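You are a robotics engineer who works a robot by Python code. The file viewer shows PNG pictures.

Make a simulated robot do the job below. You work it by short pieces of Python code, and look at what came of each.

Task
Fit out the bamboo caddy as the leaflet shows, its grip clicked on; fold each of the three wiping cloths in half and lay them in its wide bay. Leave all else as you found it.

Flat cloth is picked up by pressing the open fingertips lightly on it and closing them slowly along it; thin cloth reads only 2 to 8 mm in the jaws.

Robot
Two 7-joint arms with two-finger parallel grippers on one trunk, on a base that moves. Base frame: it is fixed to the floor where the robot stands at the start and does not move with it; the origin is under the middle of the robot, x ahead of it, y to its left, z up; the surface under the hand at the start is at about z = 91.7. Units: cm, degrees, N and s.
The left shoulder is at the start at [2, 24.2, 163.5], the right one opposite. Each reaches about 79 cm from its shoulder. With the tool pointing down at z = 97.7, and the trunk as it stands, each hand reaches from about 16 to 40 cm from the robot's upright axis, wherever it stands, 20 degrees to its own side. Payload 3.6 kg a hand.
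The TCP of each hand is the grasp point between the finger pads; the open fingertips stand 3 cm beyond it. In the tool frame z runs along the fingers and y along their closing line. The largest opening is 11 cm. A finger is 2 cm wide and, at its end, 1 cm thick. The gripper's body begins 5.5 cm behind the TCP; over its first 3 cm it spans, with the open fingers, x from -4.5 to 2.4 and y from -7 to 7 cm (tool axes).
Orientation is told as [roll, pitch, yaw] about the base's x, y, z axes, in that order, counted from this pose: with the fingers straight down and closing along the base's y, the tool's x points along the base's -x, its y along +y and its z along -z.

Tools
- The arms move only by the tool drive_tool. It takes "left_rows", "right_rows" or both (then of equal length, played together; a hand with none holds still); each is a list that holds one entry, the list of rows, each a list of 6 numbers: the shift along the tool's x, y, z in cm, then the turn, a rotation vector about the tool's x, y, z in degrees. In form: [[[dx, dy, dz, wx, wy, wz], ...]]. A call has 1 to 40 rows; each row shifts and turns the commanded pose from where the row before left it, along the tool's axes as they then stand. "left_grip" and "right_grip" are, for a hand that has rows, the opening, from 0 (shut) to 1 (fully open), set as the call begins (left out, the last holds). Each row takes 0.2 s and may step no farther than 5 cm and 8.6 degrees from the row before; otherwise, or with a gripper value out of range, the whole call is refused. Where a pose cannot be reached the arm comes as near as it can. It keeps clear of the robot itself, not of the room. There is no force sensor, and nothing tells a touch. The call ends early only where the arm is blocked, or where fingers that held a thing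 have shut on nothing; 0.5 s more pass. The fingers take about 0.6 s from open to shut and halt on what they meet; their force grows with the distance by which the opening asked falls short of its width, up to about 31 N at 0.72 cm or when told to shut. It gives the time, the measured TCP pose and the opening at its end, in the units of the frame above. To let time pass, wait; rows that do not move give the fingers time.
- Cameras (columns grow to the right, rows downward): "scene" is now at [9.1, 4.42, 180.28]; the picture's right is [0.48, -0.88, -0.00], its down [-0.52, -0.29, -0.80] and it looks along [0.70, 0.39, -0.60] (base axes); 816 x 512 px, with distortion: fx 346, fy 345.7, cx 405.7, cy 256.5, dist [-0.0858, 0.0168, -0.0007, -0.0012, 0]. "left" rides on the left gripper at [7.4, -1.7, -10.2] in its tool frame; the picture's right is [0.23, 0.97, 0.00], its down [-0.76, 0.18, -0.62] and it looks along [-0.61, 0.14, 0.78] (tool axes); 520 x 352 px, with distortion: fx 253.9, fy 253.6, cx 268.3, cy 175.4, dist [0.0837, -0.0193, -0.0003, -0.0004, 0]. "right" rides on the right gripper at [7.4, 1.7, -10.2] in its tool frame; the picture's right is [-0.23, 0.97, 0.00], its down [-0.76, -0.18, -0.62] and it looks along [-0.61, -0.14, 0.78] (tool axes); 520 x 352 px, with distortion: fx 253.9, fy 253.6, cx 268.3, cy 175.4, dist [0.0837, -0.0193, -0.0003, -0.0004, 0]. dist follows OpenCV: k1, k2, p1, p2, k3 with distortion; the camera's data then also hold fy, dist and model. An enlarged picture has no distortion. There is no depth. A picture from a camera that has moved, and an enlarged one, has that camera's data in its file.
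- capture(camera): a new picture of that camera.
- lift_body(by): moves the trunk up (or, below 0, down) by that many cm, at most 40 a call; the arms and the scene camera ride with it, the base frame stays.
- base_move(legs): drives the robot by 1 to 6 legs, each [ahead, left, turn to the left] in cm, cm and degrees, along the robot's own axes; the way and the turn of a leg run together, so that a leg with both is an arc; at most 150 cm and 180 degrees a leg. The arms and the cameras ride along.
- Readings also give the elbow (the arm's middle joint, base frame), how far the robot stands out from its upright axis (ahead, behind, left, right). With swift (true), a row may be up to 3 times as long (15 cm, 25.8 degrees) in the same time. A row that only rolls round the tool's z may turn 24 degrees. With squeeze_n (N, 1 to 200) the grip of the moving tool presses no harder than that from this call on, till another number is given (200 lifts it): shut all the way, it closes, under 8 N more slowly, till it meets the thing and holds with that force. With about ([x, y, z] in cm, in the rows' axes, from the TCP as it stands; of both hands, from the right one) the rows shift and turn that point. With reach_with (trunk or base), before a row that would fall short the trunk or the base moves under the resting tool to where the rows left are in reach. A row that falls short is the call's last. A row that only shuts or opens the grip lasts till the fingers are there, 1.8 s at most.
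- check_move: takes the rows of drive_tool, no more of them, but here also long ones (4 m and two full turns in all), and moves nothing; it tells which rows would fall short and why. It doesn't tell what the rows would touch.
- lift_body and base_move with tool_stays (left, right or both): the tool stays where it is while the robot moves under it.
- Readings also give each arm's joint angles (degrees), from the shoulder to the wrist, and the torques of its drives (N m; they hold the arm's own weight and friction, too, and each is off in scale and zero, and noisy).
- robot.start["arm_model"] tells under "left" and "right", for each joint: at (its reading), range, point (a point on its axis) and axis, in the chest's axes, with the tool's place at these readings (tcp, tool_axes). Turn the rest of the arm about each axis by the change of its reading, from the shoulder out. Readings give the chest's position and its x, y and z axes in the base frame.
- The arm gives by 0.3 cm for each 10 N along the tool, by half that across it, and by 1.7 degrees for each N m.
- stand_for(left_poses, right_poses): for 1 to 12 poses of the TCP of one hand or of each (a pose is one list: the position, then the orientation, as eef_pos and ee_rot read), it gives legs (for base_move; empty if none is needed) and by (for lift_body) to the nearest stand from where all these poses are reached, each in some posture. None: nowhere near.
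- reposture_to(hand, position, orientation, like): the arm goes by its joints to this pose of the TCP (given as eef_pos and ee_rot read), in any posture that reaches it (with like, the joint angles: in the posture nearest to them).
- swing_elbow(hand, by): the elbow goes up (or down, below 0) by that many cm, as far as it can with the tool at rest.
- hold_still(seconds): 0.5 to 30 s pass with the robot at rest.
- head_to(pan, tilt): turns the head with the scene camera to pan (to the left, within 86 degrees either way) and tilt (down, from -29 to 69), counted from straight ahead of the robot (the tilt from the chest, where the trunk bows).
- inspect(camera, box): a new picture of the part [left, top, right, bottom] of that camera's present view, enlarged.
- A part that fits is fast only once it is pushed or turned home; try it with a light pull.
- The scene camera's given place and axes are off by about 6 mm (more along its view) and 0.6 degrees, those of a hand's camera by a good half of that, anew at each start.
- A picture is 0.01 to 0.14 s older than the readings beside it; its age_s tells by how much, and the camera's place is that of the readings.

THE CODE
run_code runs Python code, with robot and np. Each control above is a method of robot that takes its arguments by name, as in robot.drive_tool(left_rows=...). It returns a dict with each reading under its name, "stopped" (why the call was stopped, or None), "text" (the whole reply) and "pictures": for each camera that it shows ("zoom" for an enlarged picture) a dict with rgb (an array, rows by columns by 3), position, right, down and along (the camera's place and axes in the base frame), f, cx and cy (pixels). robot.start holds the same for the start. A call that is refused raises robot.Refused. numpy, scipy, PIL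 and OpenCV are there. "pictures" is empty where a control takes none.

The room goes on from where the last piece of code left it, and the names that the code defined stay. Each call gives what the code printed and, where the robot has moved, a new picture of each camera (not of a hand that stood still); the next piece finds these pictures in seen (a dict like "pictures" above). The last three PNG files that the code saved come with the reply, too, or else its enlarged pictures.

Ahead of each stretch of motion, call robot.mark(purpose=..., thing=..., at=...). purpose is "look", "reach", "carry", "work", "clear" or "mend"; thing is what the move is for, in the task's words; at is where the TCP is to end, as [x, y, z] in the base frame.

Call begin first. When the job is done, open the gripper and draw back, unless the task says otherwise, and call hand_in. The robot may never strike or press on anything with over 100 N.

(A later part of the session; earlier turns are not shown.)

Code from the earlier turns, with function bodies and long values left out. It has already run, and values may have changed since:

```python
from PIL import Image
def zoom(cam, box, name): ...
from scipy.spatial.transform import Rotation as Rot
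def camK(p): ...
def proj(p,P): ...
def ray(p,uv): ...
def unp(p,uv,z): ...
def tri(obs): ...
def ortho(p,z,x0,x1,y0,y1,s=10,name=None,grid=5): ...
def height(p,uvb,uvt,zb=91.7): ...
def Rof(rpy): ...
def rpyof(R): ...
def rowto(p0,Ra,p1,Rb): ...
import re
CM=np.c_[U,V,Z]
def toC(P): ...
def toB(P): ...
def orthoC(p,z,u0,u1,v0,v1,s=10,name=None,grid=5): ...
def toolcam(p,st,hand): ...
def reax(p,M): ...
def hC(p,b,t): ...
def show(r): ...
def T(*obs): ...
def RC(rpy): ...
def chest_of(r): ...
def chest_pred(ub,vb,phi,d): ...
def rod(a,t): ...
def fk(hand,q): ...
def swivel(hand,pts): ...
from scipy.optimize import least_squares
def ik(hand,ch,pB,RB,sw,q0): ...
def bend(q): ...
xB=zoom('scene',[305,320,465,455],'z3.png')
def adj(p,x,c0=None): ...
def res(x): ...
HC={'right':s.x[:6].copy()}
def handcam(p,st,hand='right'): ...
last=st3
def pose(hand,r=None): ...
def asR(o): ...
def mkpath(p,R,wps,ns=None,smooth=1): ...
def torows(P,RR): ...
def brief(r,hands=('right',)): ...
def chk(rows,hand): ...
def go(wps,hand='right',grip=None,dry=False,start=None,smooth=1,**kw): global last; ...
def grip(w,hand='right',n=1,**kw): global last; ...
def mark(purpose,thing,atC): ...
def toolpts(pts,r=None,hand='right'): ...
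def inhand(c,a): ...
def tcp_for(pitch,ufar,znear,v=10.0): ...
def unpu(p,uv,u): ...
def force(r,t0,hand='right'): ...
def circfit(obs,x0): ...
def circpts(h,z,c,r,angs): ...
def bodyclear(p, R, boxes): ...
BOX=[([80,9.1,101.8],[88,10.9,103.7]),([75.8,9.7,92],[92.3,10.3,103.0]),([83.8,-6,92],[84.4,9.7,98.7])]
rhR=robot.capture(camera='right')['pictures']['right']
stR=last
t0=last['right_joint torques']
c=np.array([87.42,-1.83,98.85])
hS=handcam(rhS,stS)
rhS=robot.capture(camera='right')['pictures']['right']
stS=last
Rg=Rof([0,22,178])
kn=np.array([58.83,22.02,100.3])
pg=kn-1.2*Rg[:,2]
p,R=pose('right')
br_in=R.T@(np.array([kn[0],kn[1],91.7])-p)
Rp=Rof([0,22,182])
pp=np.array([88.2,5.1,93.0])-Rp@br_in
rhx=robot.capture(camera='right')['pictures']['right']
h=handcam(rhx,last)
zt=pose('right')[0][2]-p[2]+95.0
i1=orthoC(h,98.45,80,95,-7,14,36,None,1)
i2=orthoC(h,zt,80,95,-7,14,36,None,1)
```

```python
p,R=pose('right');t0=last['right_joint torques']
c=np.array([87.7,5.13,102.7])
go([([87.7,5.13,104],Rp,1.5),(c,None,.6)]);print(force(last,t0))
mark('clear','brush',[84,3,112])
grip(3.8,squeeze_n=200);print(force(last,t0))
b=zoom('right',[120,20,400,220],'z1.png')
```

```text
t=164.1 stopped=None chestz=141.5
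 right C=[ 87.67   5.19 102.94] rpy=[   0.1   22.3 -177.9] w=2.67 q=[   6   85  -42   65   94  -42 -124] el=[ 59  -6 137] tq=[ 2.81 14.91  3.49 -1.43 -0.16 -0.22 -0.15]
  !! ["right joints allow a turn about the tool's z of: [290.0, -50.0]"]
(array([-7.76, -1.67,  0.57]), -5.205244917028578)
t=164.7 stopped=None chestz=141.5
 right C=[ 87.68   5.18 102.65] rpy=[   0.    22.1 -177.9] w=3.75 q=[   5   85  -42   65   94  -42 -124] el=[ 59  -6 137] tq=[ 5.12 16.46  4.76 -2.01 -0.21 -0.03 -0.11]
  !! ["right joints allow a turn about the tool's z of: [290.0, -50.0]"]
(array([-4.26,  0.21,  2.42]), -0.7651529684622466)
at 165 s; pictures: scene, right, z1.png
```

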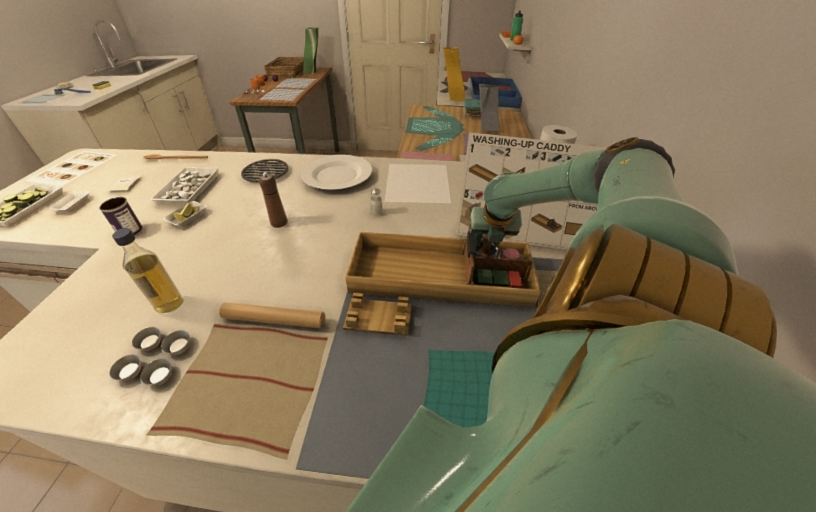

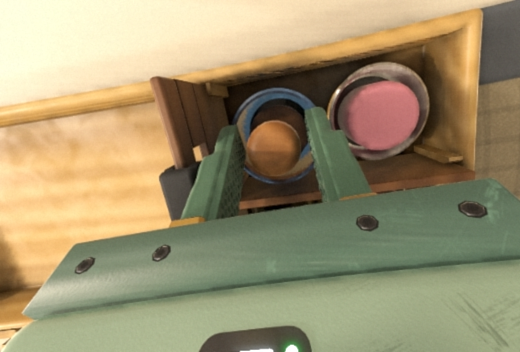

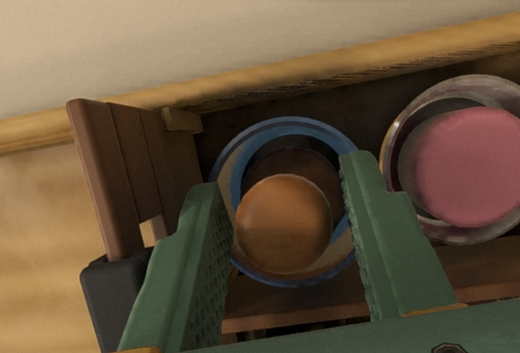

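```python
def chest_pred(ub,vb,phi,d):
    off=np.interp(d,[0,10,22,30,40,50,60,70],[0,.1,.7,1.9,4.3,7.4,11.3,15.5])
    pit=np.degrees(off/34)
    Rc=CM@Rot.from_euler('ZY',[phi,pit],degrees=True).as_matrix()
    return toB([ub+off*np.cos(np.radians(phi)),vb+off*np.sin(np.radians(phi)),163.5-d]),Rc
def Rcl(hand,th=0,out=0,yaw=0):
    return Rot.from_euler('z',yaw,degrees=True).as_matrix()@Rot.from_euler('y',-th,degrees=True).as_matrix()@Rof([0,-out,90 if hand=='right' else -90])
def tip2tcp(t,R): return np.array(t,float)-3*R[:,2]
kp={'pre':((48.4,6.8,101),0),'pinch':((48.4,6.8,91.7),0),'lift':((50,8,110),5),'mid':((68,20,111),35),'start':((88.5,24.8,104),55),'half':((85,24.8,98.5),40),'end':((80.6,24.8,94.3),25)}
for d,vb in ((46,27),(50,27)):
  ch=chest_pred(8.6,vb,0,d);print('d',d)
  for hand,sg,out in (('right',-1,0),('left',1,0)):
    for k,(t,th) in kp.items():
        R=Rcl(hand,th,out if k in('pre','pinch','lift') or hand=='right' else 15);p=tip2tcp(np.array(t)+[0,8.2*sg,0],R);s=''
        for sw in (70,95):
            q0=[80,45,-80,80,110,-110,0] if hand=='right' else [80,45,-80,80,110,-110,0]
            q,e,el=ik(hand,ch,toB(p),CM@R,sw,q0);s+='%s e%.1f b%.0f el%s | '%(np.round(q).astype(int),e,bend(q),np.round(el).astype(int))
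        print('  ',hand,'%-6s'%k,s)
def P6(p,R): return [float(x) for x in toB(p)]+[float(x) for x in rpyof(CM@R)]
L_=[];R_=[]
for k in ('pinch','start','end'):
    t,th=kp[k]
    for hand,sg,lst in (('right',-1,R_),('left',1,L_)):
        R=Rcl(hand,th,15 if hand=='left' and k!='pinch' else 0);lst.append(P6(tip2tcp(np.array(t)+[0,8.2*sg,0],R),R))
r=robot.stand_for(left_poses=L_,right_poses=R_);print(r['text'])
```

```text
d 46
   right pre    [  78   62  -52  126  150 -144   28] e0.0 b111 el[ 33 -24 113] | [ 127   66 -109  126  136 -107    2] e0.0 b88 el[ 31 -24 123] | 
   right pinch  [  58   61  -48  127  125 -132   15] e0.0 b105 el[ 31 -23 107] | [ 106   67 -104  127  117  -98    0] e0.0 b82 el[ 32 -25 118] | 
   right lift   [ 100   58  -59  121  164 -151   37] e0.1 b114 el[ 35 -22 119] | [ 140   61 -108  121  148 -114    5] e0.0 b93 el[ 31 -23 128] | 
   right mid    [  94   32  -59  104  104 -129   16] e0.0 b103 el[ 45 -11 116] | [ 116   37  -88  104  104 -102    9] e0.0 b84 el[ 42 -14 124] | 
   right start  [ 90  11 -68  57  50 -71 -21] e0.0 b60 el[ 47   0 112] | [101  13 -93  57  63 -62 -13] e0.0 b53 el[ 48  -1 117] | 
   right half   [ 89  10 -68  55  66 -81 -23] e0.0 b69 el[ 47   0 112] | [100  12 -93  55  80 -70 -19] e0.0 b59 el[ 48  -1 117] | 
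   right end    [ 88   9 -69  52  80 -93 -22] e0.0 b78 el[ 47   0 112] | [ 99  11 -93  52  96 -80 -22] e0.0 b68 el[ 48   0 116] | 
   left pre    [  88  -13  -66   84  137 -152   64] e0.0 b114 el[ 46  42 112] | [ 104   -9  -83   84  133 -120   44] e0.0 b97 el[ 47  44 119] | 
   left pinch  [  79  -10  -75   85  116 -134   49] e0.0 b106 el[ 45  43 107] | [  95   -8  -91   85  120 -108   38] e0.0 b89 el[ 47  44 114] | 
   left lift   [ 100  -13  -61   82  154 -164   75] e0.6 b118 el[ 47  42 118] | [ 112   -8  -75   82  143 -133   50] e0.0 b105 el[ 46  44 124] | 
   left mid    [  94   17  -60   97   94 -113   11] e0.0 b92 el[ 47  58 115] | [112  23 -84  97  99 -89   9] e0.0 b75 el[ 46  61 123] | 
   left start  [ 89  12 -68  55  60 -56 -35] e0.0 b48 el[ 47  55 112] | [101  14 -93  55  71 -45 -28] e0.0 b38 el[ 48  56 117] | 
   left half   [ 88  11 -68  54  75 -68 -35] e0.0 b58 el[ 47  55 112] | [ 99  13 -93  54  89 -55 -33] e0.0 b47 el[ 48  55 116] | 
   left end    [ 88  11 -69  52  88 -80 -32] e0.0 b68 el[ 47  54 111] | [ 98  12 -94  52 105 -67 -34] e0.0 b57 el[ 48  55 116] | 
d 50
   right pre    [  90   63  -54  126  161 -149   35] e0.0 b113 el[ 34 -24 111] | [ 140   65 -113  126  145 -111    4] e0.0 b91 el[ 31 -24 122] | 
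   right pinch  [  67   63  -48  130  136 -137   22] e0.0 b107 el[ 32 -24 105] | [ 120   68 -108  130  125 -101    2] e0.0 b84 el[ 32 -25 116] | 
   right lift   [ 123   61  -77  119  164 -140   26] e0.9 b109 el[ 34 -23 120] | [ 150   60 -109  119  157 -118    7] e0.0 b96 el[ 31 -23 126] | 
   right mid    [ 100   31  -57  104  113 -137   21] e0.0 b107 el[ 46 -11 114] | [ 122   37  -85  104  111 -107   11] e0.0 b88 el[ 43 -13 122] | 
   right start  [ 94  13 -66  62  55 -78 -19] e0.0 b66 el[ 49  -1 110] | [107  15 -91  62  67 -68 -12] e0.0 b58 el[ 49  -2 115] | 
   right half   [ 93  12 -66  61  70 -89 -19] e0.0 b75 el[ 49  -1 109] | [105  14 -91  61  83 -76 -16] e0.0 b64 el[ 49  -2 115] | 
   right end    [  93   12  -67   59   85 -101  -16] e0.0 b84 el[ 49  -1 109] | [104  14 -92  59  99 -86 -17] e0.0 b73 el[ 49  -2 114] | 
   left pre    [  94  -15  -63   85  152 -164   78] e0.2 b118 el[ 47  41 110] | [ 108   -9  -78   85  140 -128   51] e0.0 b102 el[ 48  43 117] | 
   left pinch  [  83  -11  -71   88  127 -145   60] e0.0 b111 el[ 47  42 104] | [ 100   -8  -86   88  125 -115   44] e0.0 b94 el[ 48  44 112] | 
   left lift   [ 109  -13  -61   80  161 -164   76] e1.3 b118 el[ 47  42 118] | [ 116  -10  -69   80  152 -143   58] e0.0 b110 el[ 47  43 121] | 
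   left mid    [  99   16  -57   96  101 -120   15] e0.0 b97 el[ 49  57 113] | [117  22 -80  96 105 -95  10] e0.0 b79 el[ 47  60 121] | 
   left start  [ 94  14 -66  61  63 -63 -32] e0.0 b54 el[ 49  56 110] | [106  16 -91  61  74 -51 -25] e0.0 b43 el[ 49  57 115] | 
   left half   [ 93  13 -67  60  77 -75 -30] e0.0 b63 el[ 49  56 109] | [105  16 -92  60  90 -60 -28] e0.0 b52 el[ 49  57 114] | 
   left end    [ 92  13 -67  59  91 -87 -26] e0.0 b73 el[ 49  56 109] | [104  15 -92  59 106 -72 -28] e0.0 b61 el[ 49  56 114] | 
legs: [[7.5, 7.5, 0.0], [0.0, 0.0, -60.0]]
by: -40.0
at 165 s; pictures: scene
```

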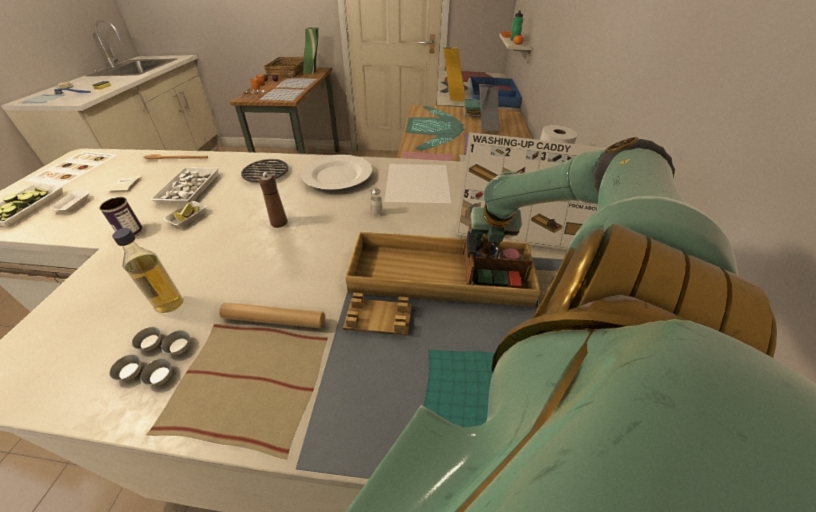

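```python
VB,UB,DD=30.0,8.5,41
ch=chest_pred(UB,VB,0,DD)
for hand,sg in (('right',-1),('left',1)):
    for k,(t,th) in kp.items():
        R=Rcl(hand,th,0 if k in('pre','pinch','lift') or hand=='right' else 15);p=tip2tcp(np.array(t)+[0,8.2*sg,0],R);s=''
        for sw in (80,105):
            q,e,el=ik(hand,ch,toB(p),CM@R,sw,[80,45,-80,80,110,-110,0]);s+='%s e%.1f b%.0f el%s | '%(np.round(q).astype(int),e,bend(q),np.round(el).astype(int))
        print('  ',hand,'%-6s'%k,s)
phi=last['robot x, y, heading'][2]+11.2;print(phi,toC(last['chest position']))
bx=np.array(last['robot x, y, heading'][:2]+[0]);bC=toC(bx);print(bC)
Rz=Rot.from_euler('z',60.75,degrees=True).as_matrix()
rdy={}
for hand,v in (('right',-1.4),('left',15.0)):
    rdy[hand]=(np.array([8.62,16.68,0])+Rz@np.array([48.4-UB,v-VB,123.0]),Rz@Rcl(hand));print(hand,rdy[hand][0],rpyof(rdy[hand][1]))
chn=chest_of(last)
qL,e,el=ik('left',chn,toB(rdy['left'][0]),CM@rdy['left'][1],95,[95,-8,-85,85,125,-115,44]);print(qL,e,el,bend(qL))
qa=np.array(last['left_joint angles'])
for t in np.linspace(0,1,8):
    p,R,pts,_=fk('left',qa+(qL-qa)*t); print(toC(chn[0]+chn[1]@p),toC(chn[0]+chn[1]@pts[3]))
p,R=pose('right')
wR_=[(p+[-.3,0,2.5],None,1.6),(p+[-2,0,8],None,3),([70,20,118],[0,10,166],4),(rdy['right'][0],rdy['right'][1],4)]
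go(wR_,dry=True)
```

```text
right pre    [  80   69  -68  122  129 -121    4] e0.0 b98 el[ 29 -22 119] | [ 134   65 -132  122  125  -90  -12] e0.0 b76 el[ 29 -21 130] | 
   right pinch  [  60   66  -62  120  110 -111   -4] e0.0 b91 el[ 28 -22 114] | [ 111   65 -123  120  108  -82  -12] e0.0 b69 el[ 30 -21 124] | 
   right lift   [ 102   66  -76  120  142 -127   10] e0.0 b102 el[ 30 -22 124] | [ 149   61 -132  120  137  -96  -11] e0.0 b80 el[ 27 -20 134] | 
   right mid    [  95   40  -74  105   94 -107    5] e0.0 b88 el[ 41 -12 122] | [ 120   40 -106  105   97  -82    3] e0.0 b69 el[ 39 -12 131] | 
   right start  [ 88  13 -80  51  52 -57 -22] e0.0 b49 el[ 46   2 117] | [  98   13 -105   51   64  -48  -14] e0.0 b41 el[ 46   2 122] | 
   right half   [ 87  12 -80  48  69 -67 -28] e0.0 b57 el[ 46   2 117] | [  97   11 -105   48   84  -56  -25] e0.0 b48 el[ 46   3 121] | 
   right end    [ 86  10 -80  44  84 -78 -31] e0.0 b66 el[ 46   3 116] | [  95   10 -105   44  102  -67  -32] e0.0 b57 el[ 46   3 120] | 
   left pre    [  89  -15  -79   74  122 -125   41] e0.0 b101 el[ 44  43 118] | [ 104  -14  -95   74  130 -103   30] e0.0 b85 el[ 44  44 125] | 
   left pinch  [  80  -15  -87   71  108 -112   32] e0.0 b92 el[ 43  43 114] | [  95  -16 -104   71  119  -92   25] e0.0 b77 el[ 44  43 120] | 
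   left lift   [  97  -15  -71   75  132 -139   50] e0.0 b108 el[ 45  44 123] | [ 112  -12  -88   75  136 -113   34] e0.0 b93 el[ 44  45 130] | 
   left mid    [ 94  16 -74  92  87 -96   8] e0.0 b80 el[ 46  60 121] | [112  17 -97  92  93 -74   8] e0.0 b63 el[ 45  61 129] | 
   left start  [ 88   3 -80  39  63 -42 -38] e0.0 b36 el[ 46  53 118] | [  96    3 -104   39   77  -33  -33] e0.0 b29 el[ 46  53 121] | 
   left half   [ 87   2 -80  36  80 -53 -43] e0.0 b46 el[ 46  52 117] | [  95    2 -104   36   99  -44  -43] e0.0 b38 el[ 46  52 120] | 
   left end    [ 86   0 -81  32  95 -66 -44] e0.0 b56 el[ 46  51 117] | [  93    0 -105   32  116  -58  -46] e0.0 b49 el[ 46  51 119] | 
60.5 [  9.05  17.27 141.48]
[ 8.73 16.67  0.  ]
right [ 55.51  36.15 123.  ] [  0.     0.   150.75]
left [ 41.2   44.16 123.  ] [  0.     0.   -29.25]
[  93.86  -15.78  -92.56   64.03  127.81 -106.9    23.7 ] 3.31216849972746e-13 [ 13.04  50.75 142.73] 88.16529810219909
[15.22 57.02 95.12] [ -5.68  37.44 111.34]
[ 26.1   55.74 101.24] [ -1.45  41.62 113.71]
[ 33.86  52.64 107.46] [  2.38  45.21 117.15]
[ 38.64  48.81 112.64] [  5.71  48.06 121.45]
[ 41.01  45.41 116.36] [  8.47  50.06 126.39]
[ 41.75  43.32 118.86] [ 10.61  51.18 131.73]
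[ 41.63  42.93 120.81] [ 12.13  51.39 137.24]
[ 41.21  44.16 123.  ] [ 13.04  50.75 142.73]
CHECK 16 every row is in reach
at 165 s; pictures: scene
```

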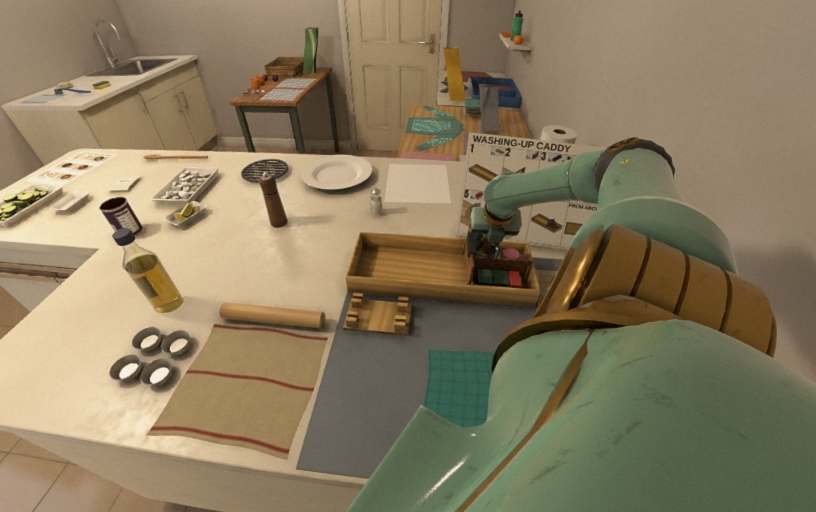

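```python
VB,UB,DD=29.0,8.5,44
for hand,v in (('right',-1.6),('left',15.2)):
    rdy[hand]=(np.array([8.62,16.68,0])+Rz@np.array([48.4-UB,v-VB,126.0]),Rz@Rcl(hand))
mark('clear','brush',[85.7,5.1,110.7])
p,R=pose('right')
go([(p+[-.3,0,2.5],None,1.6),(p+[-2,0,8],None,3)])
a=zoom('scene',[440,215,550,305],'z1.png')
mark('reach','teal wiping cloth',[48.4,-1.6,104])
go([([70,20,119],[0,10,166],4),(rdy['right'][0],rdy['right'][1],4)],grip=4.5)
chn=chest_of(last)
qL,e,el=ik('left',chn,toB(rdy['left'][0]),CM@rdy['left'][1],97,[95,-8,-85,85,125,-115,44]);print(qL,e)
mark('reach','teal wiping cloth',[48.4,15.2,104])
last=robot.reposture_to(hand='left',position=toB(rdy['left'][0]).tolist(),orientation=rpyof(CM@rdy['left'][1]).tolist(),like=qL.tolist());brief(last,('left','right'))
print(swivel('right',fk('right',last['right_joint angles'])[2]))
```

```text
t=166.1 stopped=None chestz=141.5
 right C=[ 85.74   5.15 110.68] rpy=[   0.1   22.  -178. ] w=3.75 q=[   3  103  -48   81  102  -38 -118] el=[ 59  -6 146] tq=[ 4.82 16.12  4.67 -3.05 -0.18  0.01 -0.17]
  !! ["right joints allow a turn about the tool's z of: [330.0, -50.0]"]
t=169.0 stopped=None chestz=141.4
 right C=[ 54.76  36.66 125.92] rpy=[  0.1  -0.1 150.7] w=4.46 q=[-38 134  28 113 136 -73 -28] el=[ 58  11 157] tq=[11.52  4.97  5.12 -2.62 -0.02 -0.13 -0.21]
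  !! ["right joints allow a turn about the tool's z of: [210.0, -160.0]"]
[  97.91  -13.34  -91.61   66.93  132.34 -109.     25.2 ] 8.526597917671585e-14
t=171.9 stopped=None chestz=141.3
 left C=[ 40.2   44.74 125.95] rpy=[ -0.1  -0.3 -29.1] w=11.00 q=[  98  -13  -91   67  132 -109   25] el=[ 12  52 145] tq=[14.55  2.16  8.   -0.16 -0.22 -0.19  0.01]
 right C=[ 54.79  36.69 125.92] rpy=[  0.1  -0.1 150.7] w=4.46 q=[-37 134  28 113 136 -73 -28] el=[ 58  11 157] tq=[11.18  5.18  5.11 -2.75 -0.05 -0.13 -0.16]
126.99660538714113
at 172 s; pictures: scene, right, left, z1.png
```

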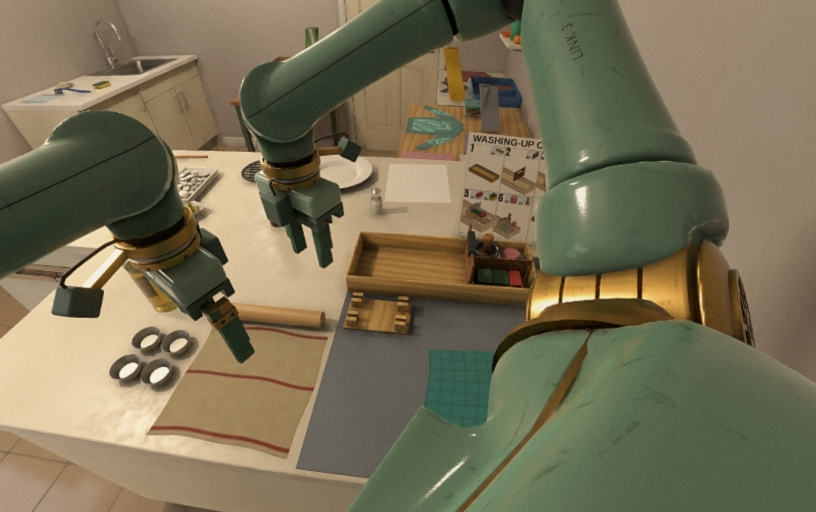

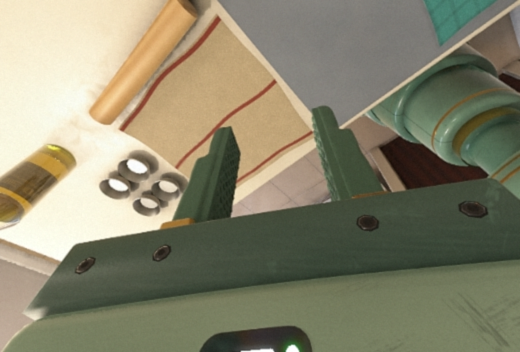

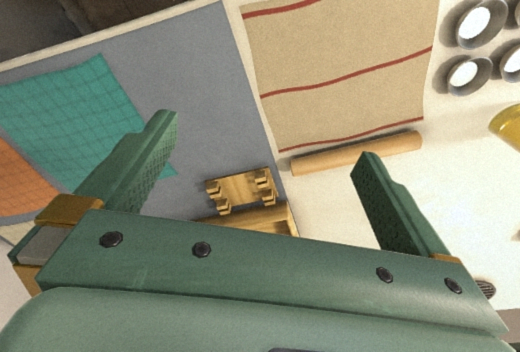

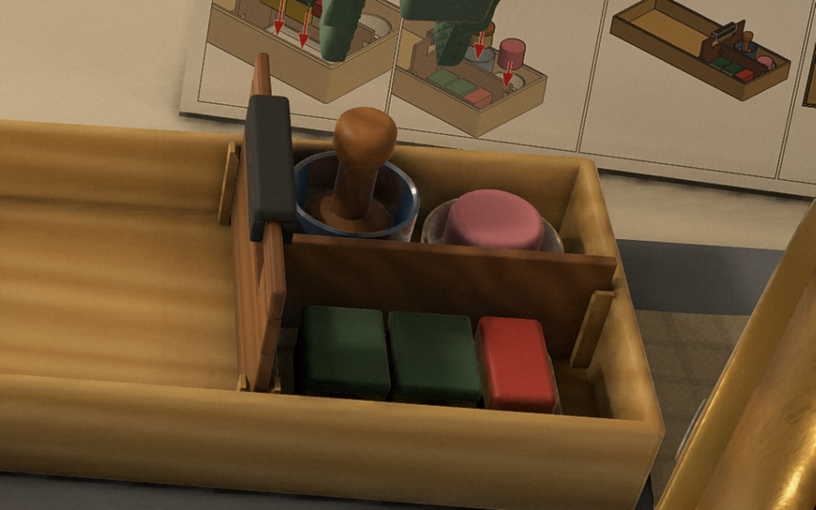

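```python
chn=chest_of(last)
qR,e,el=ik('right',chn,toB(rdy['right'][0]),CM@rdy['right'][1],100,[130,62,-115,120,135,-100,0]);print(qR,e,el,bend(qR))
qa=np.array(last['right_joint angles'])
for t in np.linspace(0,1,9):
    p,R,pts,_=fk('right',qa+(qR-qa)*t); print(toC(chn[0]+chn[1]@p),toC(chn[0]+chn[1]@pts[3]),toC(chn[1]@R[:,2]))
p,R=pose('right')
tgt=np.array([8.62,16.68,0])+Rz@np.array([85-UB,16.6-VB,126.0])
go([(tgt,Rz@Rcl('right',45),4)],dry=True)
```

```text
[ 115.92   61.45 -113.57  113.19  131.45 -101.35   -9.79] 3.258369303299033e-14 [ 61.73   8.53 147.44] 84.12266002605544
[ 54.78  36.65 125.95] [ 57.72  10.63 157.34] [-0.  0. -1.]
[ 62.05  30.37 128.84] [ 57.42   2.41 157.49] [ 0.05  0.05 -1.  ]
[ 65.19  24.99 128.62] [ 57.15  -4.07 154.44] [ 0.01  0.11 -0.99]
[ 65.16  22.78 126.11] [ 57.42  -7.6  149.45] [-0.09  0.18 -0.98]
[ 63.02  24.15 123.26] [ 58.42  -7.73 144.29] [-0.2   0.23 -0.95]
[ 59.77  27.82 121.64] [ 59.94  -4.89 140.69] [-0.29  0.23 -0.93]
[ 56.5   31.89 121.72] [ 61.45  -0.22 139.87] [-0.3   0.17 -0.94]
[ 54.48  34.99 123.2 ] [ 62.26   4.76 142.26] [-0.21  0.08 -0.97]
[ 54.82  36.54 126.  ] [ 61.73   8.53 147.44] [ 0. -0. -1.]
CHECK 11 right hand would fall short: row 6, 7, 8, 9, 10, 11 (row 6: joint 1, 2 at its end (1 is at the shoulder); short by 2.4 cm and 3.0 degrees; no clear posture reaches the last pose from here; it does with the base 7.1 cm ahead and 7.1 to the left; with reach_with the robot looks for a place from which the rows are in reach)
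at 172 s; pictures: scene
```

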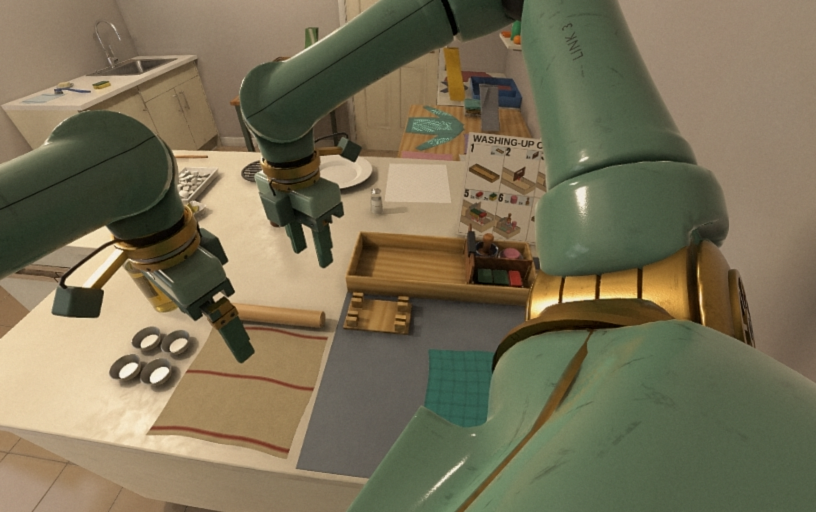

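```python
mark('reach','teal wiping cloth',[48.4,-1.6,104])
last=robot.reposture_to(hand='right',position=toB(rdy['right'][0]).tolist(),orientation=rpyof(CM@rdy['right'][1]).tolist(),like=qR.tolist());brief(last,('right',))
if not last['stopped'] and last['right_joint angles'][1]<90:
    last=robot.base_move(legs=[[10.62,6.21,0],[0,0,-60.7]]);show(last)
    last=robot.head_to(pan=-18,tilt=42)
```

```text
t=177.1 stopped=None chestz=141.4
 right C=[ 54.86  36.57 125.99] rpy=[  0.1  -0.3 150.7] w=4.46 q=[ 114   62 -112  113  132 -102   -9] el=[ 62   8 147] tq=[10.43 -2.29  6.54 -1.03 -0.08 -0.08 -0.17]
t=181.8 stopped=None base=[13.52, 26.62, -11.9] chest=[  9.12  28.86 141.4 ]
 left C=[ 48.17  14.54 125.94] rpyC=[ -0.1  -0.3 -90.6] w=11.00 q=[  97.5  -13.3  -91.1   66.9  132.  -109.3   25.5] elbow=[ 40.67  42.63 144.59]
 right C=[ 47.92  -2.19 125.98] rpyC=[ 0.1 -0.3 89.3] w=4.46 q=[ 114.2   61.8 -111.5  113.1  131.5 -102.3   -9.4] elbow=[ 26.53 -21.77 147.11]
at 183 s; pictures: scene, right, left
```

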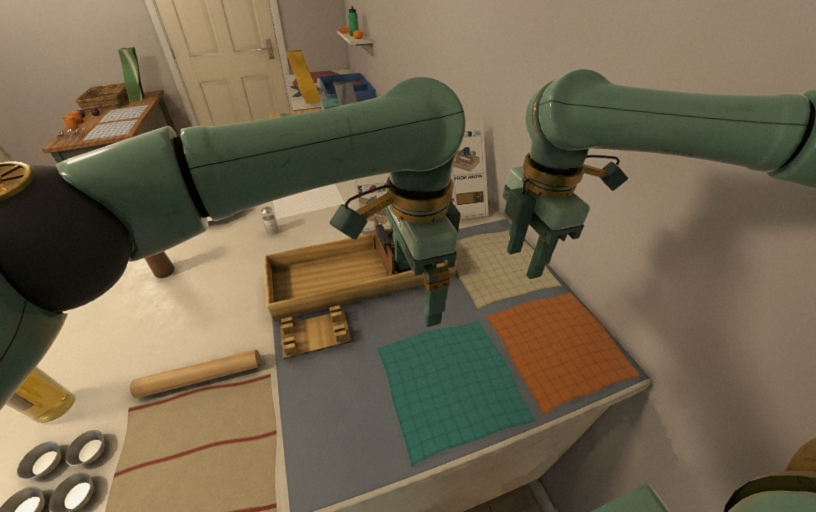

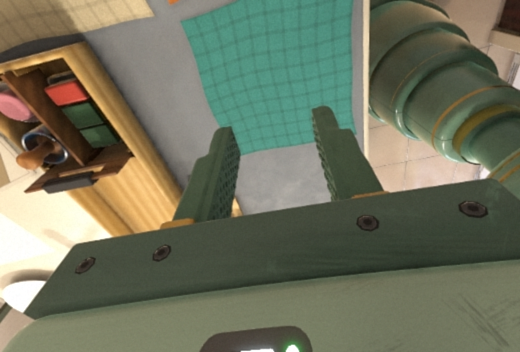

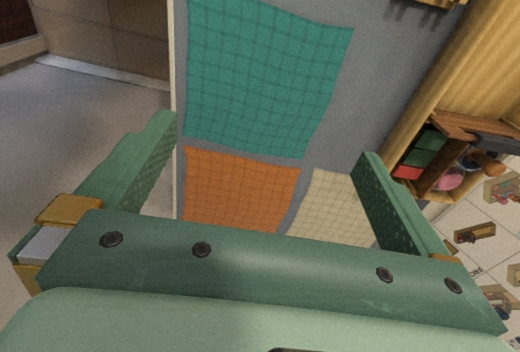

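```python
stK=last;scK=seen['scene'];rK=seen['right'];lK=seen['left']
cA=zoom('scene',[360,220,660,480],'z0.png')
orthoC(cA,91.8,30,94,-37,26,13,'z1.png',5)
fL=zoom('left',[50,100,230,270],'z2.png')
fR=zoom('left',[330,135,510,305],'z3.png')
```

```text
at 183 s; pictures: z1.png, z2.png, z3.png
```

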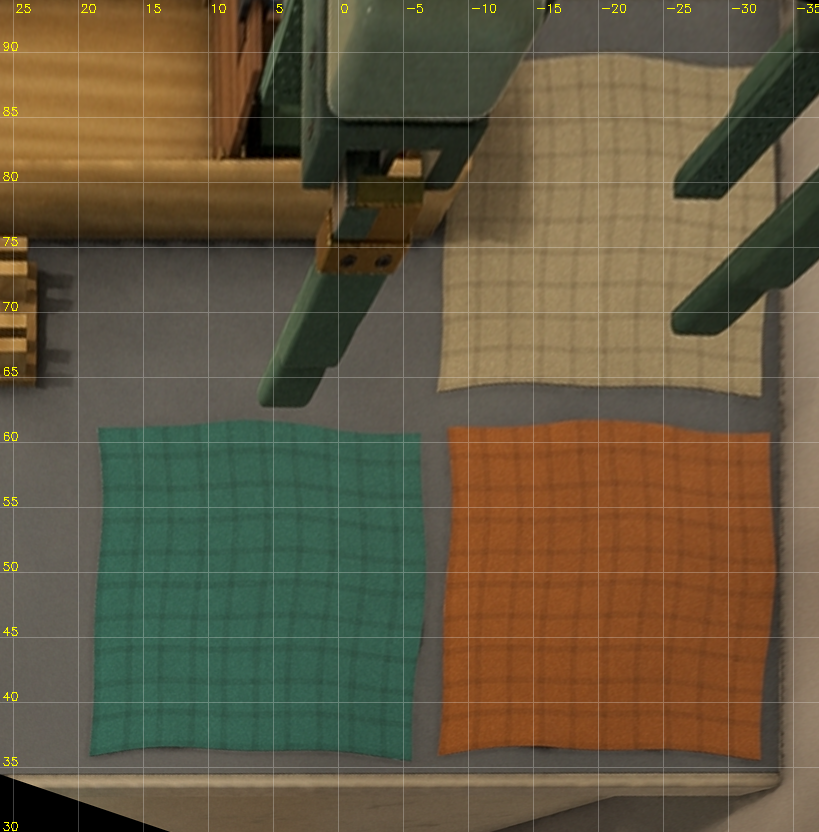

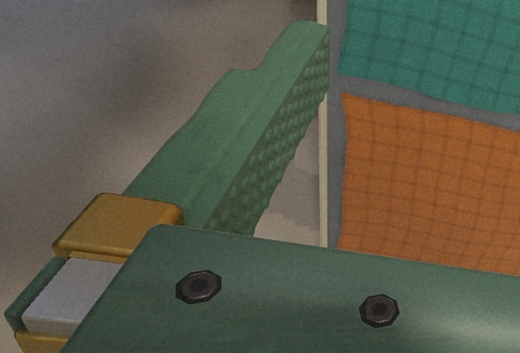

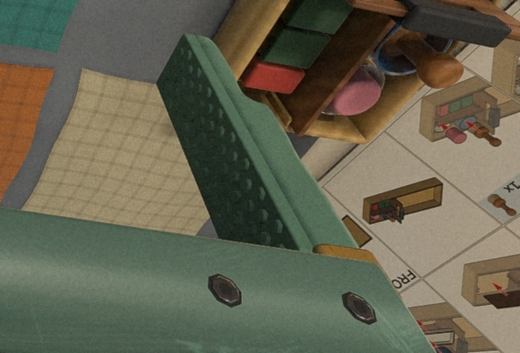

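```python
tL=toolcam(fL,stK,'left');tR=toolcam(fR,stK,'left')
def res(x):
    a,zt,y1,y2,zs,hw=x[6:12]
    L=adj(tL,x);R_=adj(tR,x)
    e=[(proj(L,[[a,-hw,zt],[-a,-hw,zt],[2.45,-y1,zs],[2.45,-y2,zs]])-np.array([(329,26),(327,92),(198,287),(379,311)])).ravel()/1.5,
       (proj(R_,[[a,hw,zt],[-a,hw,zt],[2.45,y2,zs],[2.45,y1,zs]])-np.array([(186,34),(156,87),(225,290),(359,307)])).ravel()/1.5,
       x[:3]/.25,x[3:6]/.3,[(a-.96)/.05,(zt-2.97)/.1,(hw-5.5)/.05,(y1-4.5)/.1,(y2-2.47)/.1,(zs+6.34)/.1]]
    return np.concatenate(e)
s=least_squares(res,np.r_[np.zeros(6),1,3,4.6,2.5,-6,5.5]);print(s.x,np.abs(s.fun).max())
HC['left']=s.x[:6].copy()
mark('reach','teal wiping cloth',[48.2,14.5,104])
last=robot.lift_body(by=-22);show(last);print(last['chest axes'])
rK2=robot.capture(camera='right')['pictures']['right'];lK2=robot.capture(camera='left')['pictures']['left'];stK2=last
i1=orthoC(handcam(rK,stK,'right'),91.8,32,66,-12,24,14,None,2);i2=orthoC(handcam(lK,stK,'left'),91.8,32,66,-12,24,14,None,2)
i3=orthoC(handcam(rK2,last,'right'),91.8,32,66,-12,24,14,None,2);i4=orthoC(handcam(lK2,last,'left'),91.8,32,66,-12,24,14,None,2)
Image.fromarray(np.vstack([np.hstack([i2,i1]),np.hstack([i4,i3])])).save('z1.png')
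```

```text
[ 0.55 -0.24  0.01 -0.07 -0.01  0.15  1.01  2.94  4.42  2.42 -6.31  5.51] 2.2050312124309315
t=186.6 stopped=None base=[13.52, 26.62, -11.9] chest=[ 13.48  28.79 119.31]
 left C=[ 48.21  14.54 104.07] rpyC=[ -0.3  -0.2 -90.5] w=11.00 q=[ 106.7  -11.7  -91.7   77.5  133.3 -107.    33.3] elbow=[ 45.24  43.38 123.4 ]
 right C=[ 47.92  -2.2  104.08] rpyC=[ 0.  -0.4 89.3] w=4.46 q=[ 103.4   69.1  -87.9  123.1  134.4 -116.1    3. ] elbow=[ 28.53 -23.61 120.4 ]
[[0.9686, -0.2039, -0.1423], [0.2061, 0.9785, 0.0002], [0.1392, -0.0295, 0.9898]]
at 187 s; pictures: scene, right, left, z1.png
```

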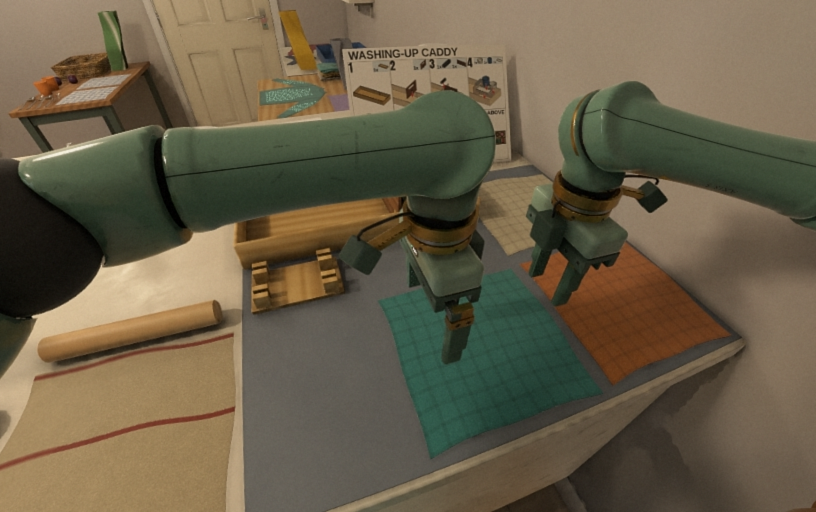

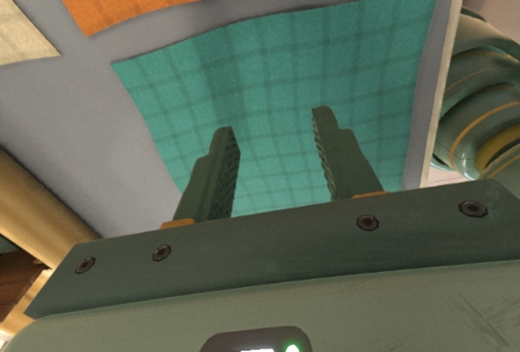

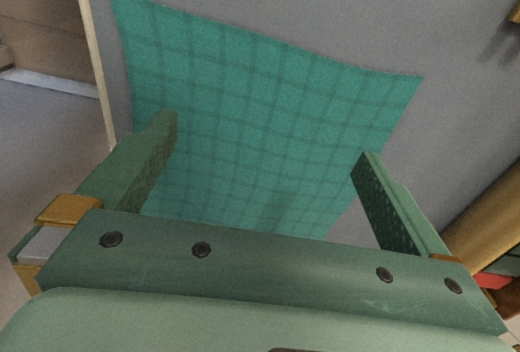

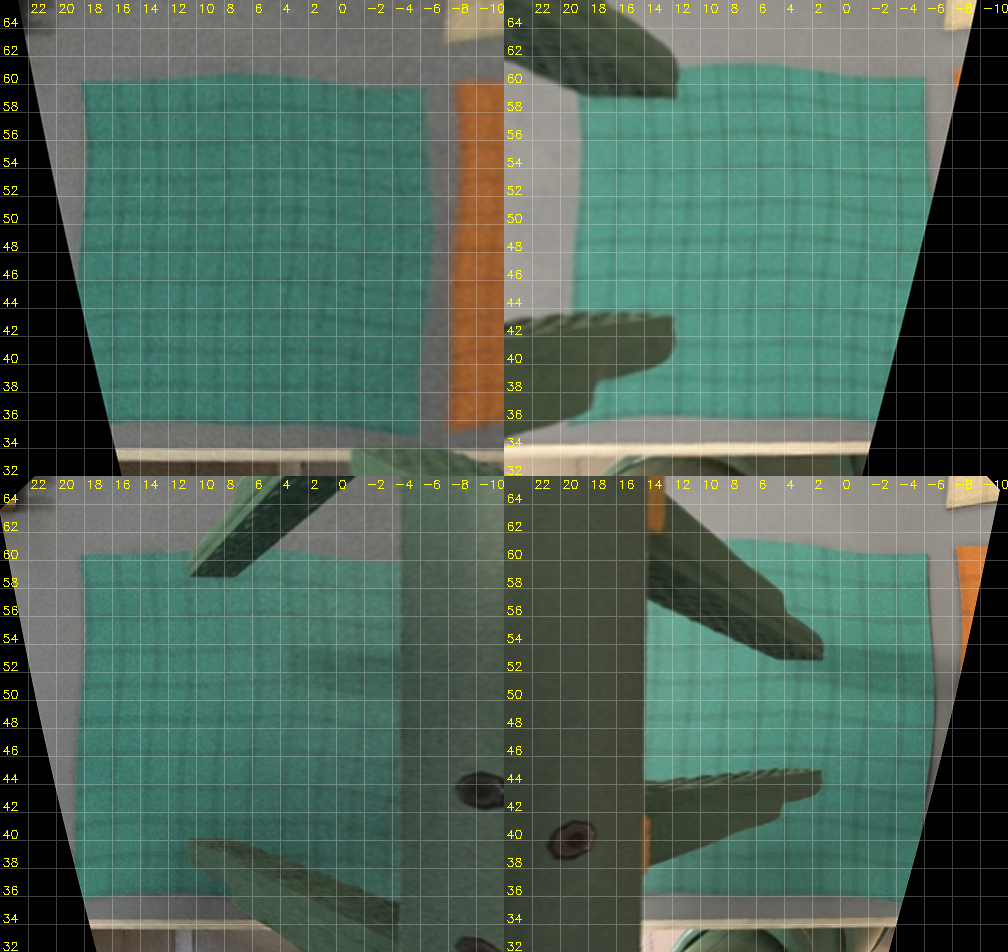

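```python
CMD={h:pose(h) for h in ('left','right')}
def go2(wl,wr,gl=None,gr=None,dry=False,smooth=1,force_go=False,**kw):
    global last
    W={'left':wl,'right':wr};hs=[h for h in W if W[h] is not None]
    ns=None
    for h in hs:
        p,R=CMD[h];n=[]
        for w in W[h]:
            R1=R if w[1] is None else asR(w[1]);v=w[2] if len(w)>2 else 3.5
            n.append(max(1,int(np.ceil(max(np.linalg.norm(np.array(w[0])-p)/v,np.degrees(Rot.from_matrix(R.T@R1).magnitude())/7.8)-1e-6))));p,R=np.array(w[0],float),R1
        ns=n if ns is None else [max(a,b) for a,b in zip(ns,n)]
    a={};end={}
    for h in hs:
        P,RR=mkpath(*CMD[h],W[h],ns,smooth);a[h+'_rows']=[torows(P,RR)];end[h]=(P[-1],RR[-1])
    if sum(ns)>40: raise RuntimeError('too many rows %d'%sum(ns))
    t=robot.check_move(**a)['text']
    if dry or 'would fall short: row' in t:
        print('CHECK',sum(ns),t)
        if dry: return
        if not force_go: raise RuntimeError('falls short')
    if gl is not None: a['left_grip']=float(np.clip(gl/11,0,1))
    if gr is not None: a['right_grip']=float(np.clip(gr/11,0,1))
    last=robot.drive_tool(**a,**kw);brief(last,hs)
    for h in hs:
        CMD[h]=end[h];print('  lag',h,pose(h)[0]-CMD[h][0])
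    return last
_brief=brief
def brief(r,hands=('right',)):
    s='t=%.1f stopped=%s chestz=%.1f'%(r['time'],r['stopped'],r['chest position'][2])
    for h in hands:
        p,R=pose(h,r)
        s+='\n %s C=%s rpy=%s w=%.2f q=%s el=%s tq=%s'%(h,p,rpyof(R),r[h+'_width'],np.round(r[h+'_joint angles']).astype(int),np.round(toC(r[h+'_elbow'])).astype(int),np.array(r[h+'_joint torques'])[:4])
    print(s)
    ex=[l for l in r['text'].split('\n') if not re.match(r'(time|left_|right_|trunk travel|robot x|stands out|chest |head pan|left joints allow|right joints allow)',l)]
    if ex: print('  !!',ex)
RL,RRt=Rcl('left'),Rcl('right')
def laypath(vc=24.8,hs=8.5,zf=92.7,pts=None):
    wl=[];wr=[]
    for (u,z,th,sp) in pts:
        for h,sg,lst in (('left',1,wl),('right',-1,wr)):
            R=Rcl(h,th,12 if h=='left' else -5);lst.append((tip2tcp([u,vc+sg*hs,z],R),R,sp))
    return wl,wr
mark('reach','teal wiping cloth',[48.25,14.8,94.7])
go2([([48.25,14.8,96.2],RL,2.2),([48.25,14.8,95.4],None,.8)],[([48.25,-2.2,96.2],RRt,2.2),([48.25,-2.2,95.4],None,.8)],gl=4.5,gr=4.5)
T0={h:last[h+'_joint torques'] for h in CMD}
go2([([48.25,14.8,94.5],None,.45)],[([48.25,-2.2,94.5],None,.45)])
for h in CMD: print(h,force(last,T0[h],h))
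```

```text
t=188.7 stopped=None chestz=119.3
 left C=[48.19 14.77 95.34] rpy=[  0.1  -0.2 -89.9] w=4.50 q=[  97  -12  -97   78  120 -100   31] el=[ 46  43 118] tq=[14.29  0.92  8.21  0.52]
 right C=[48.22 -2.32 95.33] rpy=[ 0.1  0.2 89.9] w=4.46 q=[  90   68  -90  122  116 -104   -4] el=[ 29 -23 117] tq=[9.77 1.97 6.47 0.18]
  lag left [-0.06 -0.03 -0.06]
  lag right [-0.03 -0.12 -0.07]
t=189.3 stopped=None chestz=119.3
 left C=[48.21 14.8  94.75] rpy=[  0.1  -0.3 -89.9] w=4.46 q=[ 96 -12 -97  78 120 -99  31] el=[ 46  43 117] tq=[10.82 -0.3   5.66  1.07]
 right C=[48.14 -2.32 94.94] rpy=[-0.1  0.2 89.9] w=4.46 q=[  89   68  -90  122  115 -103   -4] el=[ 29 -23 117] tq=[ 5.06  0.36  2.79 -0.28]
  lag left [-0.04 -0.    0.25]
  lag right [-0.11 -0.12  0.44]
left (array([-1.91, -1.28, -9.32]), -9.446684045698065)
right (array([  3.48,   3.05, -16.5 ]), -13.716397508648264)
at 189 s; pictures: scene, right, left
```

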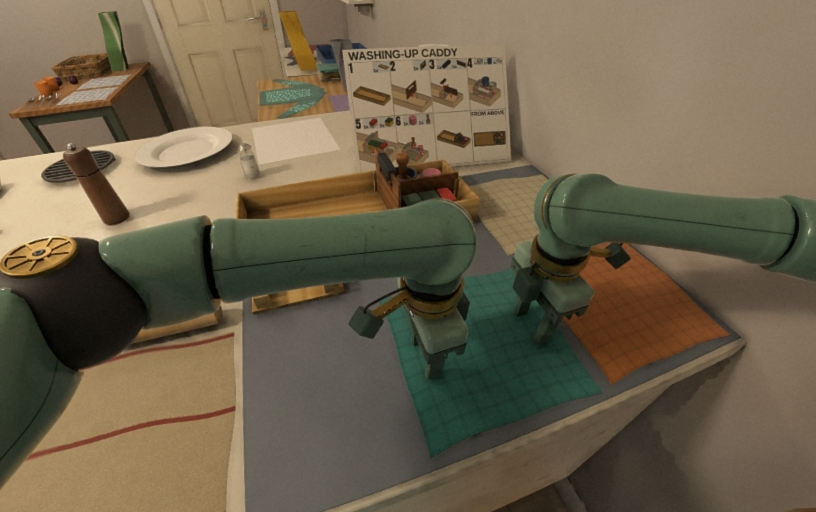

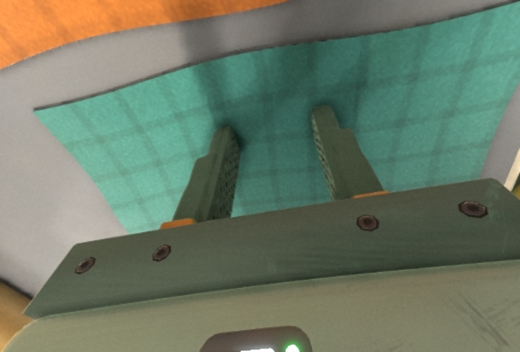

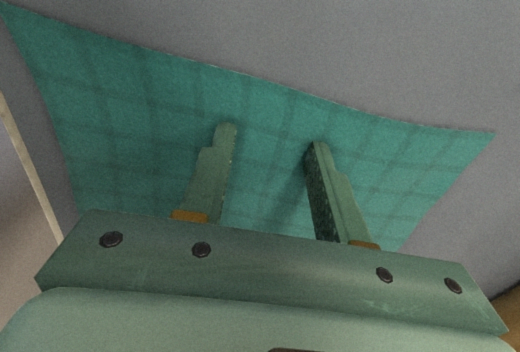

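```python
mark('work','fold the teal wiping cloth',[48.25,14.8,94.7])
go2([([48.25,14.8,94.67],None,.45)],[([48.25,-2.2,94.86],None,.45)])
for h in CMD: print(h,force(last,T0[h],h))
def grip2(gl,gr,n=1,**kw):
    global last
    last=robot.drive_tool(left_rows=[[[0]*6]*n],right_rows=[[[0]*6]*n],left_grip=gl/11,right_grip=gr/11,**kw);brief(last,('left','right'));return last
grip2(0,0,squeeze_n=7.5)
a=zoom('scene',[370,270,620,440],'z1.png')
a=zoom('left',[150,60,390,230],'z2.png')
a=zoom('right',[150,50,390,220],'z3.png')
```

```text
t=189.8 stopped=None chestz=119.3
 left C=[48.26 14.78 94.74] rpy=[ -0.1  -0.2 -89.9] w=4.50 q=[ 96 -12 -97  78 120 -99  31] el=[ 46  43 117] tq=[12.67 -0.11  6.4   0.56]
 right C=[48.16 -2.33 94.95] rpy=[ 0.1  0.3 89.9] w=4.46 q=[  89   68  -90  122  115 -103   -4] el=[ 29 -23 117] tq=[8.29 1.9  5.57 0.39]
  lag left [ 0.01 -0.02  0.07]
  lag right [-0.09 -0.13  0.09]
left (array([ 0.01, -2.06, -6.07]), -5.306971952905126)
right (array([ 0.12,  0.33, -3.98]), -3.8553323371011388)
t=194.9 stopped=None chestz=119.3
 left C=[48.14 14.81 94.74] rpy=[ -0.1  -0.3 -90.1] w=0.00 q=[ 96 -12 -97  78 120 -99  31] el=[ 46  43 117] tq=[13.22  1.55  6.26 -0.57]
 right C=[48.1  -2.29 94.93] rpy=[-0.2 -0.1 89.9] w=0.22 q=[  89   69  -89  122  115 -102   -5] el=[ 29 -24 117] tq=[8.53 1.44 5.41 0.45]
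at 195 s; pictures: scene, right, left, z1.png, z2.png, z3.png
```

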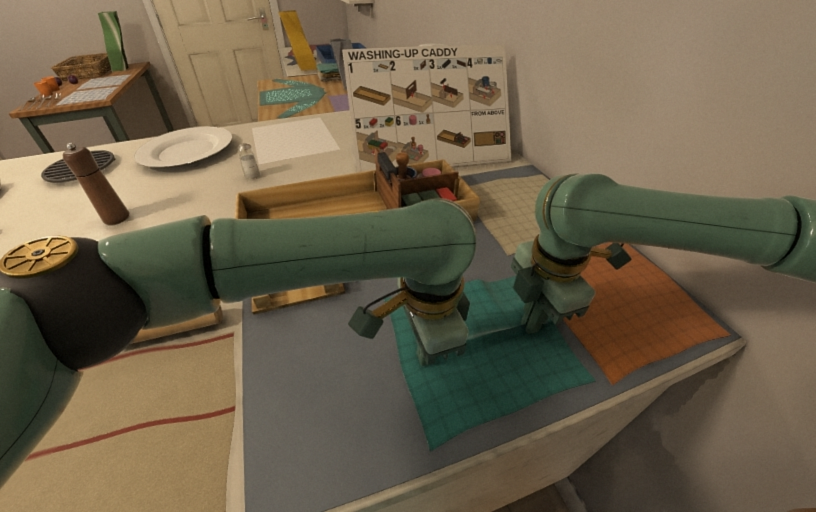

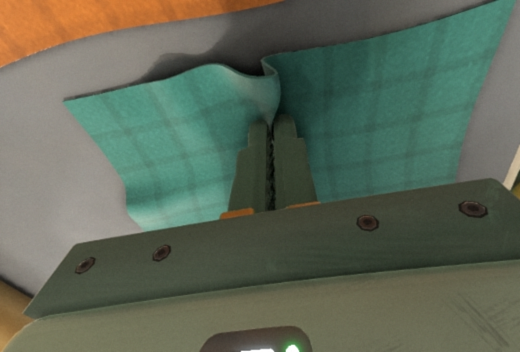

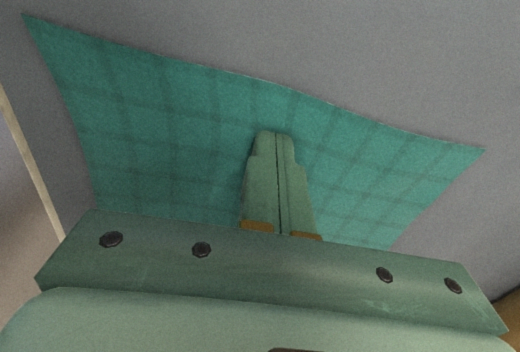

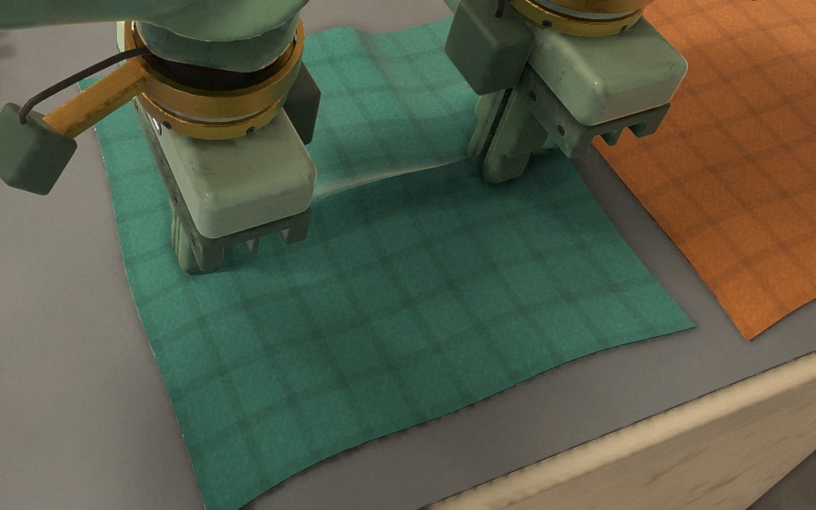

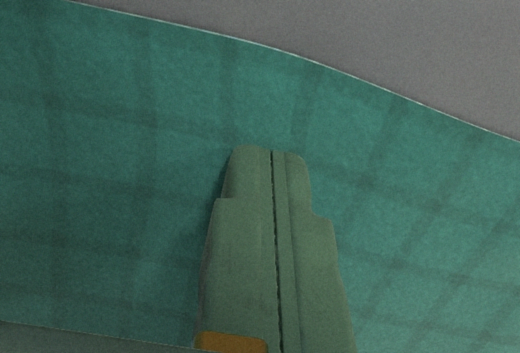

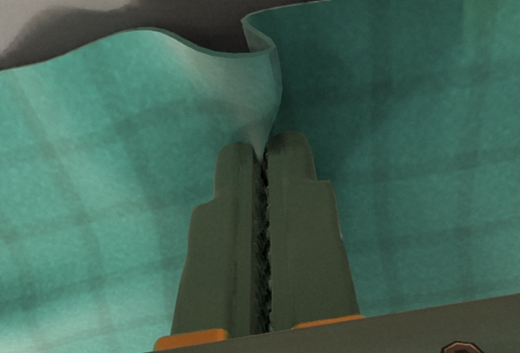

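```python
def views(z=91.8,u0=32,u1=66,v0=-12,v1=24,s=14,name='z1.png'):
    ims=[]
    for h in ('left','right'):
        p=robot.capture(camera=h)['pictures'][h]
        ims.append(orthoC(handcam(p,last,h),z,u0,u1,v0,v1,s,None,2))
    Image.fromarray(np.hstack(ims)).save(name)
views()
cA=zoom('scene',[360,250,630,470],'z0.png')
orthoC(cA,91.8,32,66,-12,24,20,'z2.png',2);
```

```text
at 195 s; pictures: z1.png, z0.png, z2.png
```

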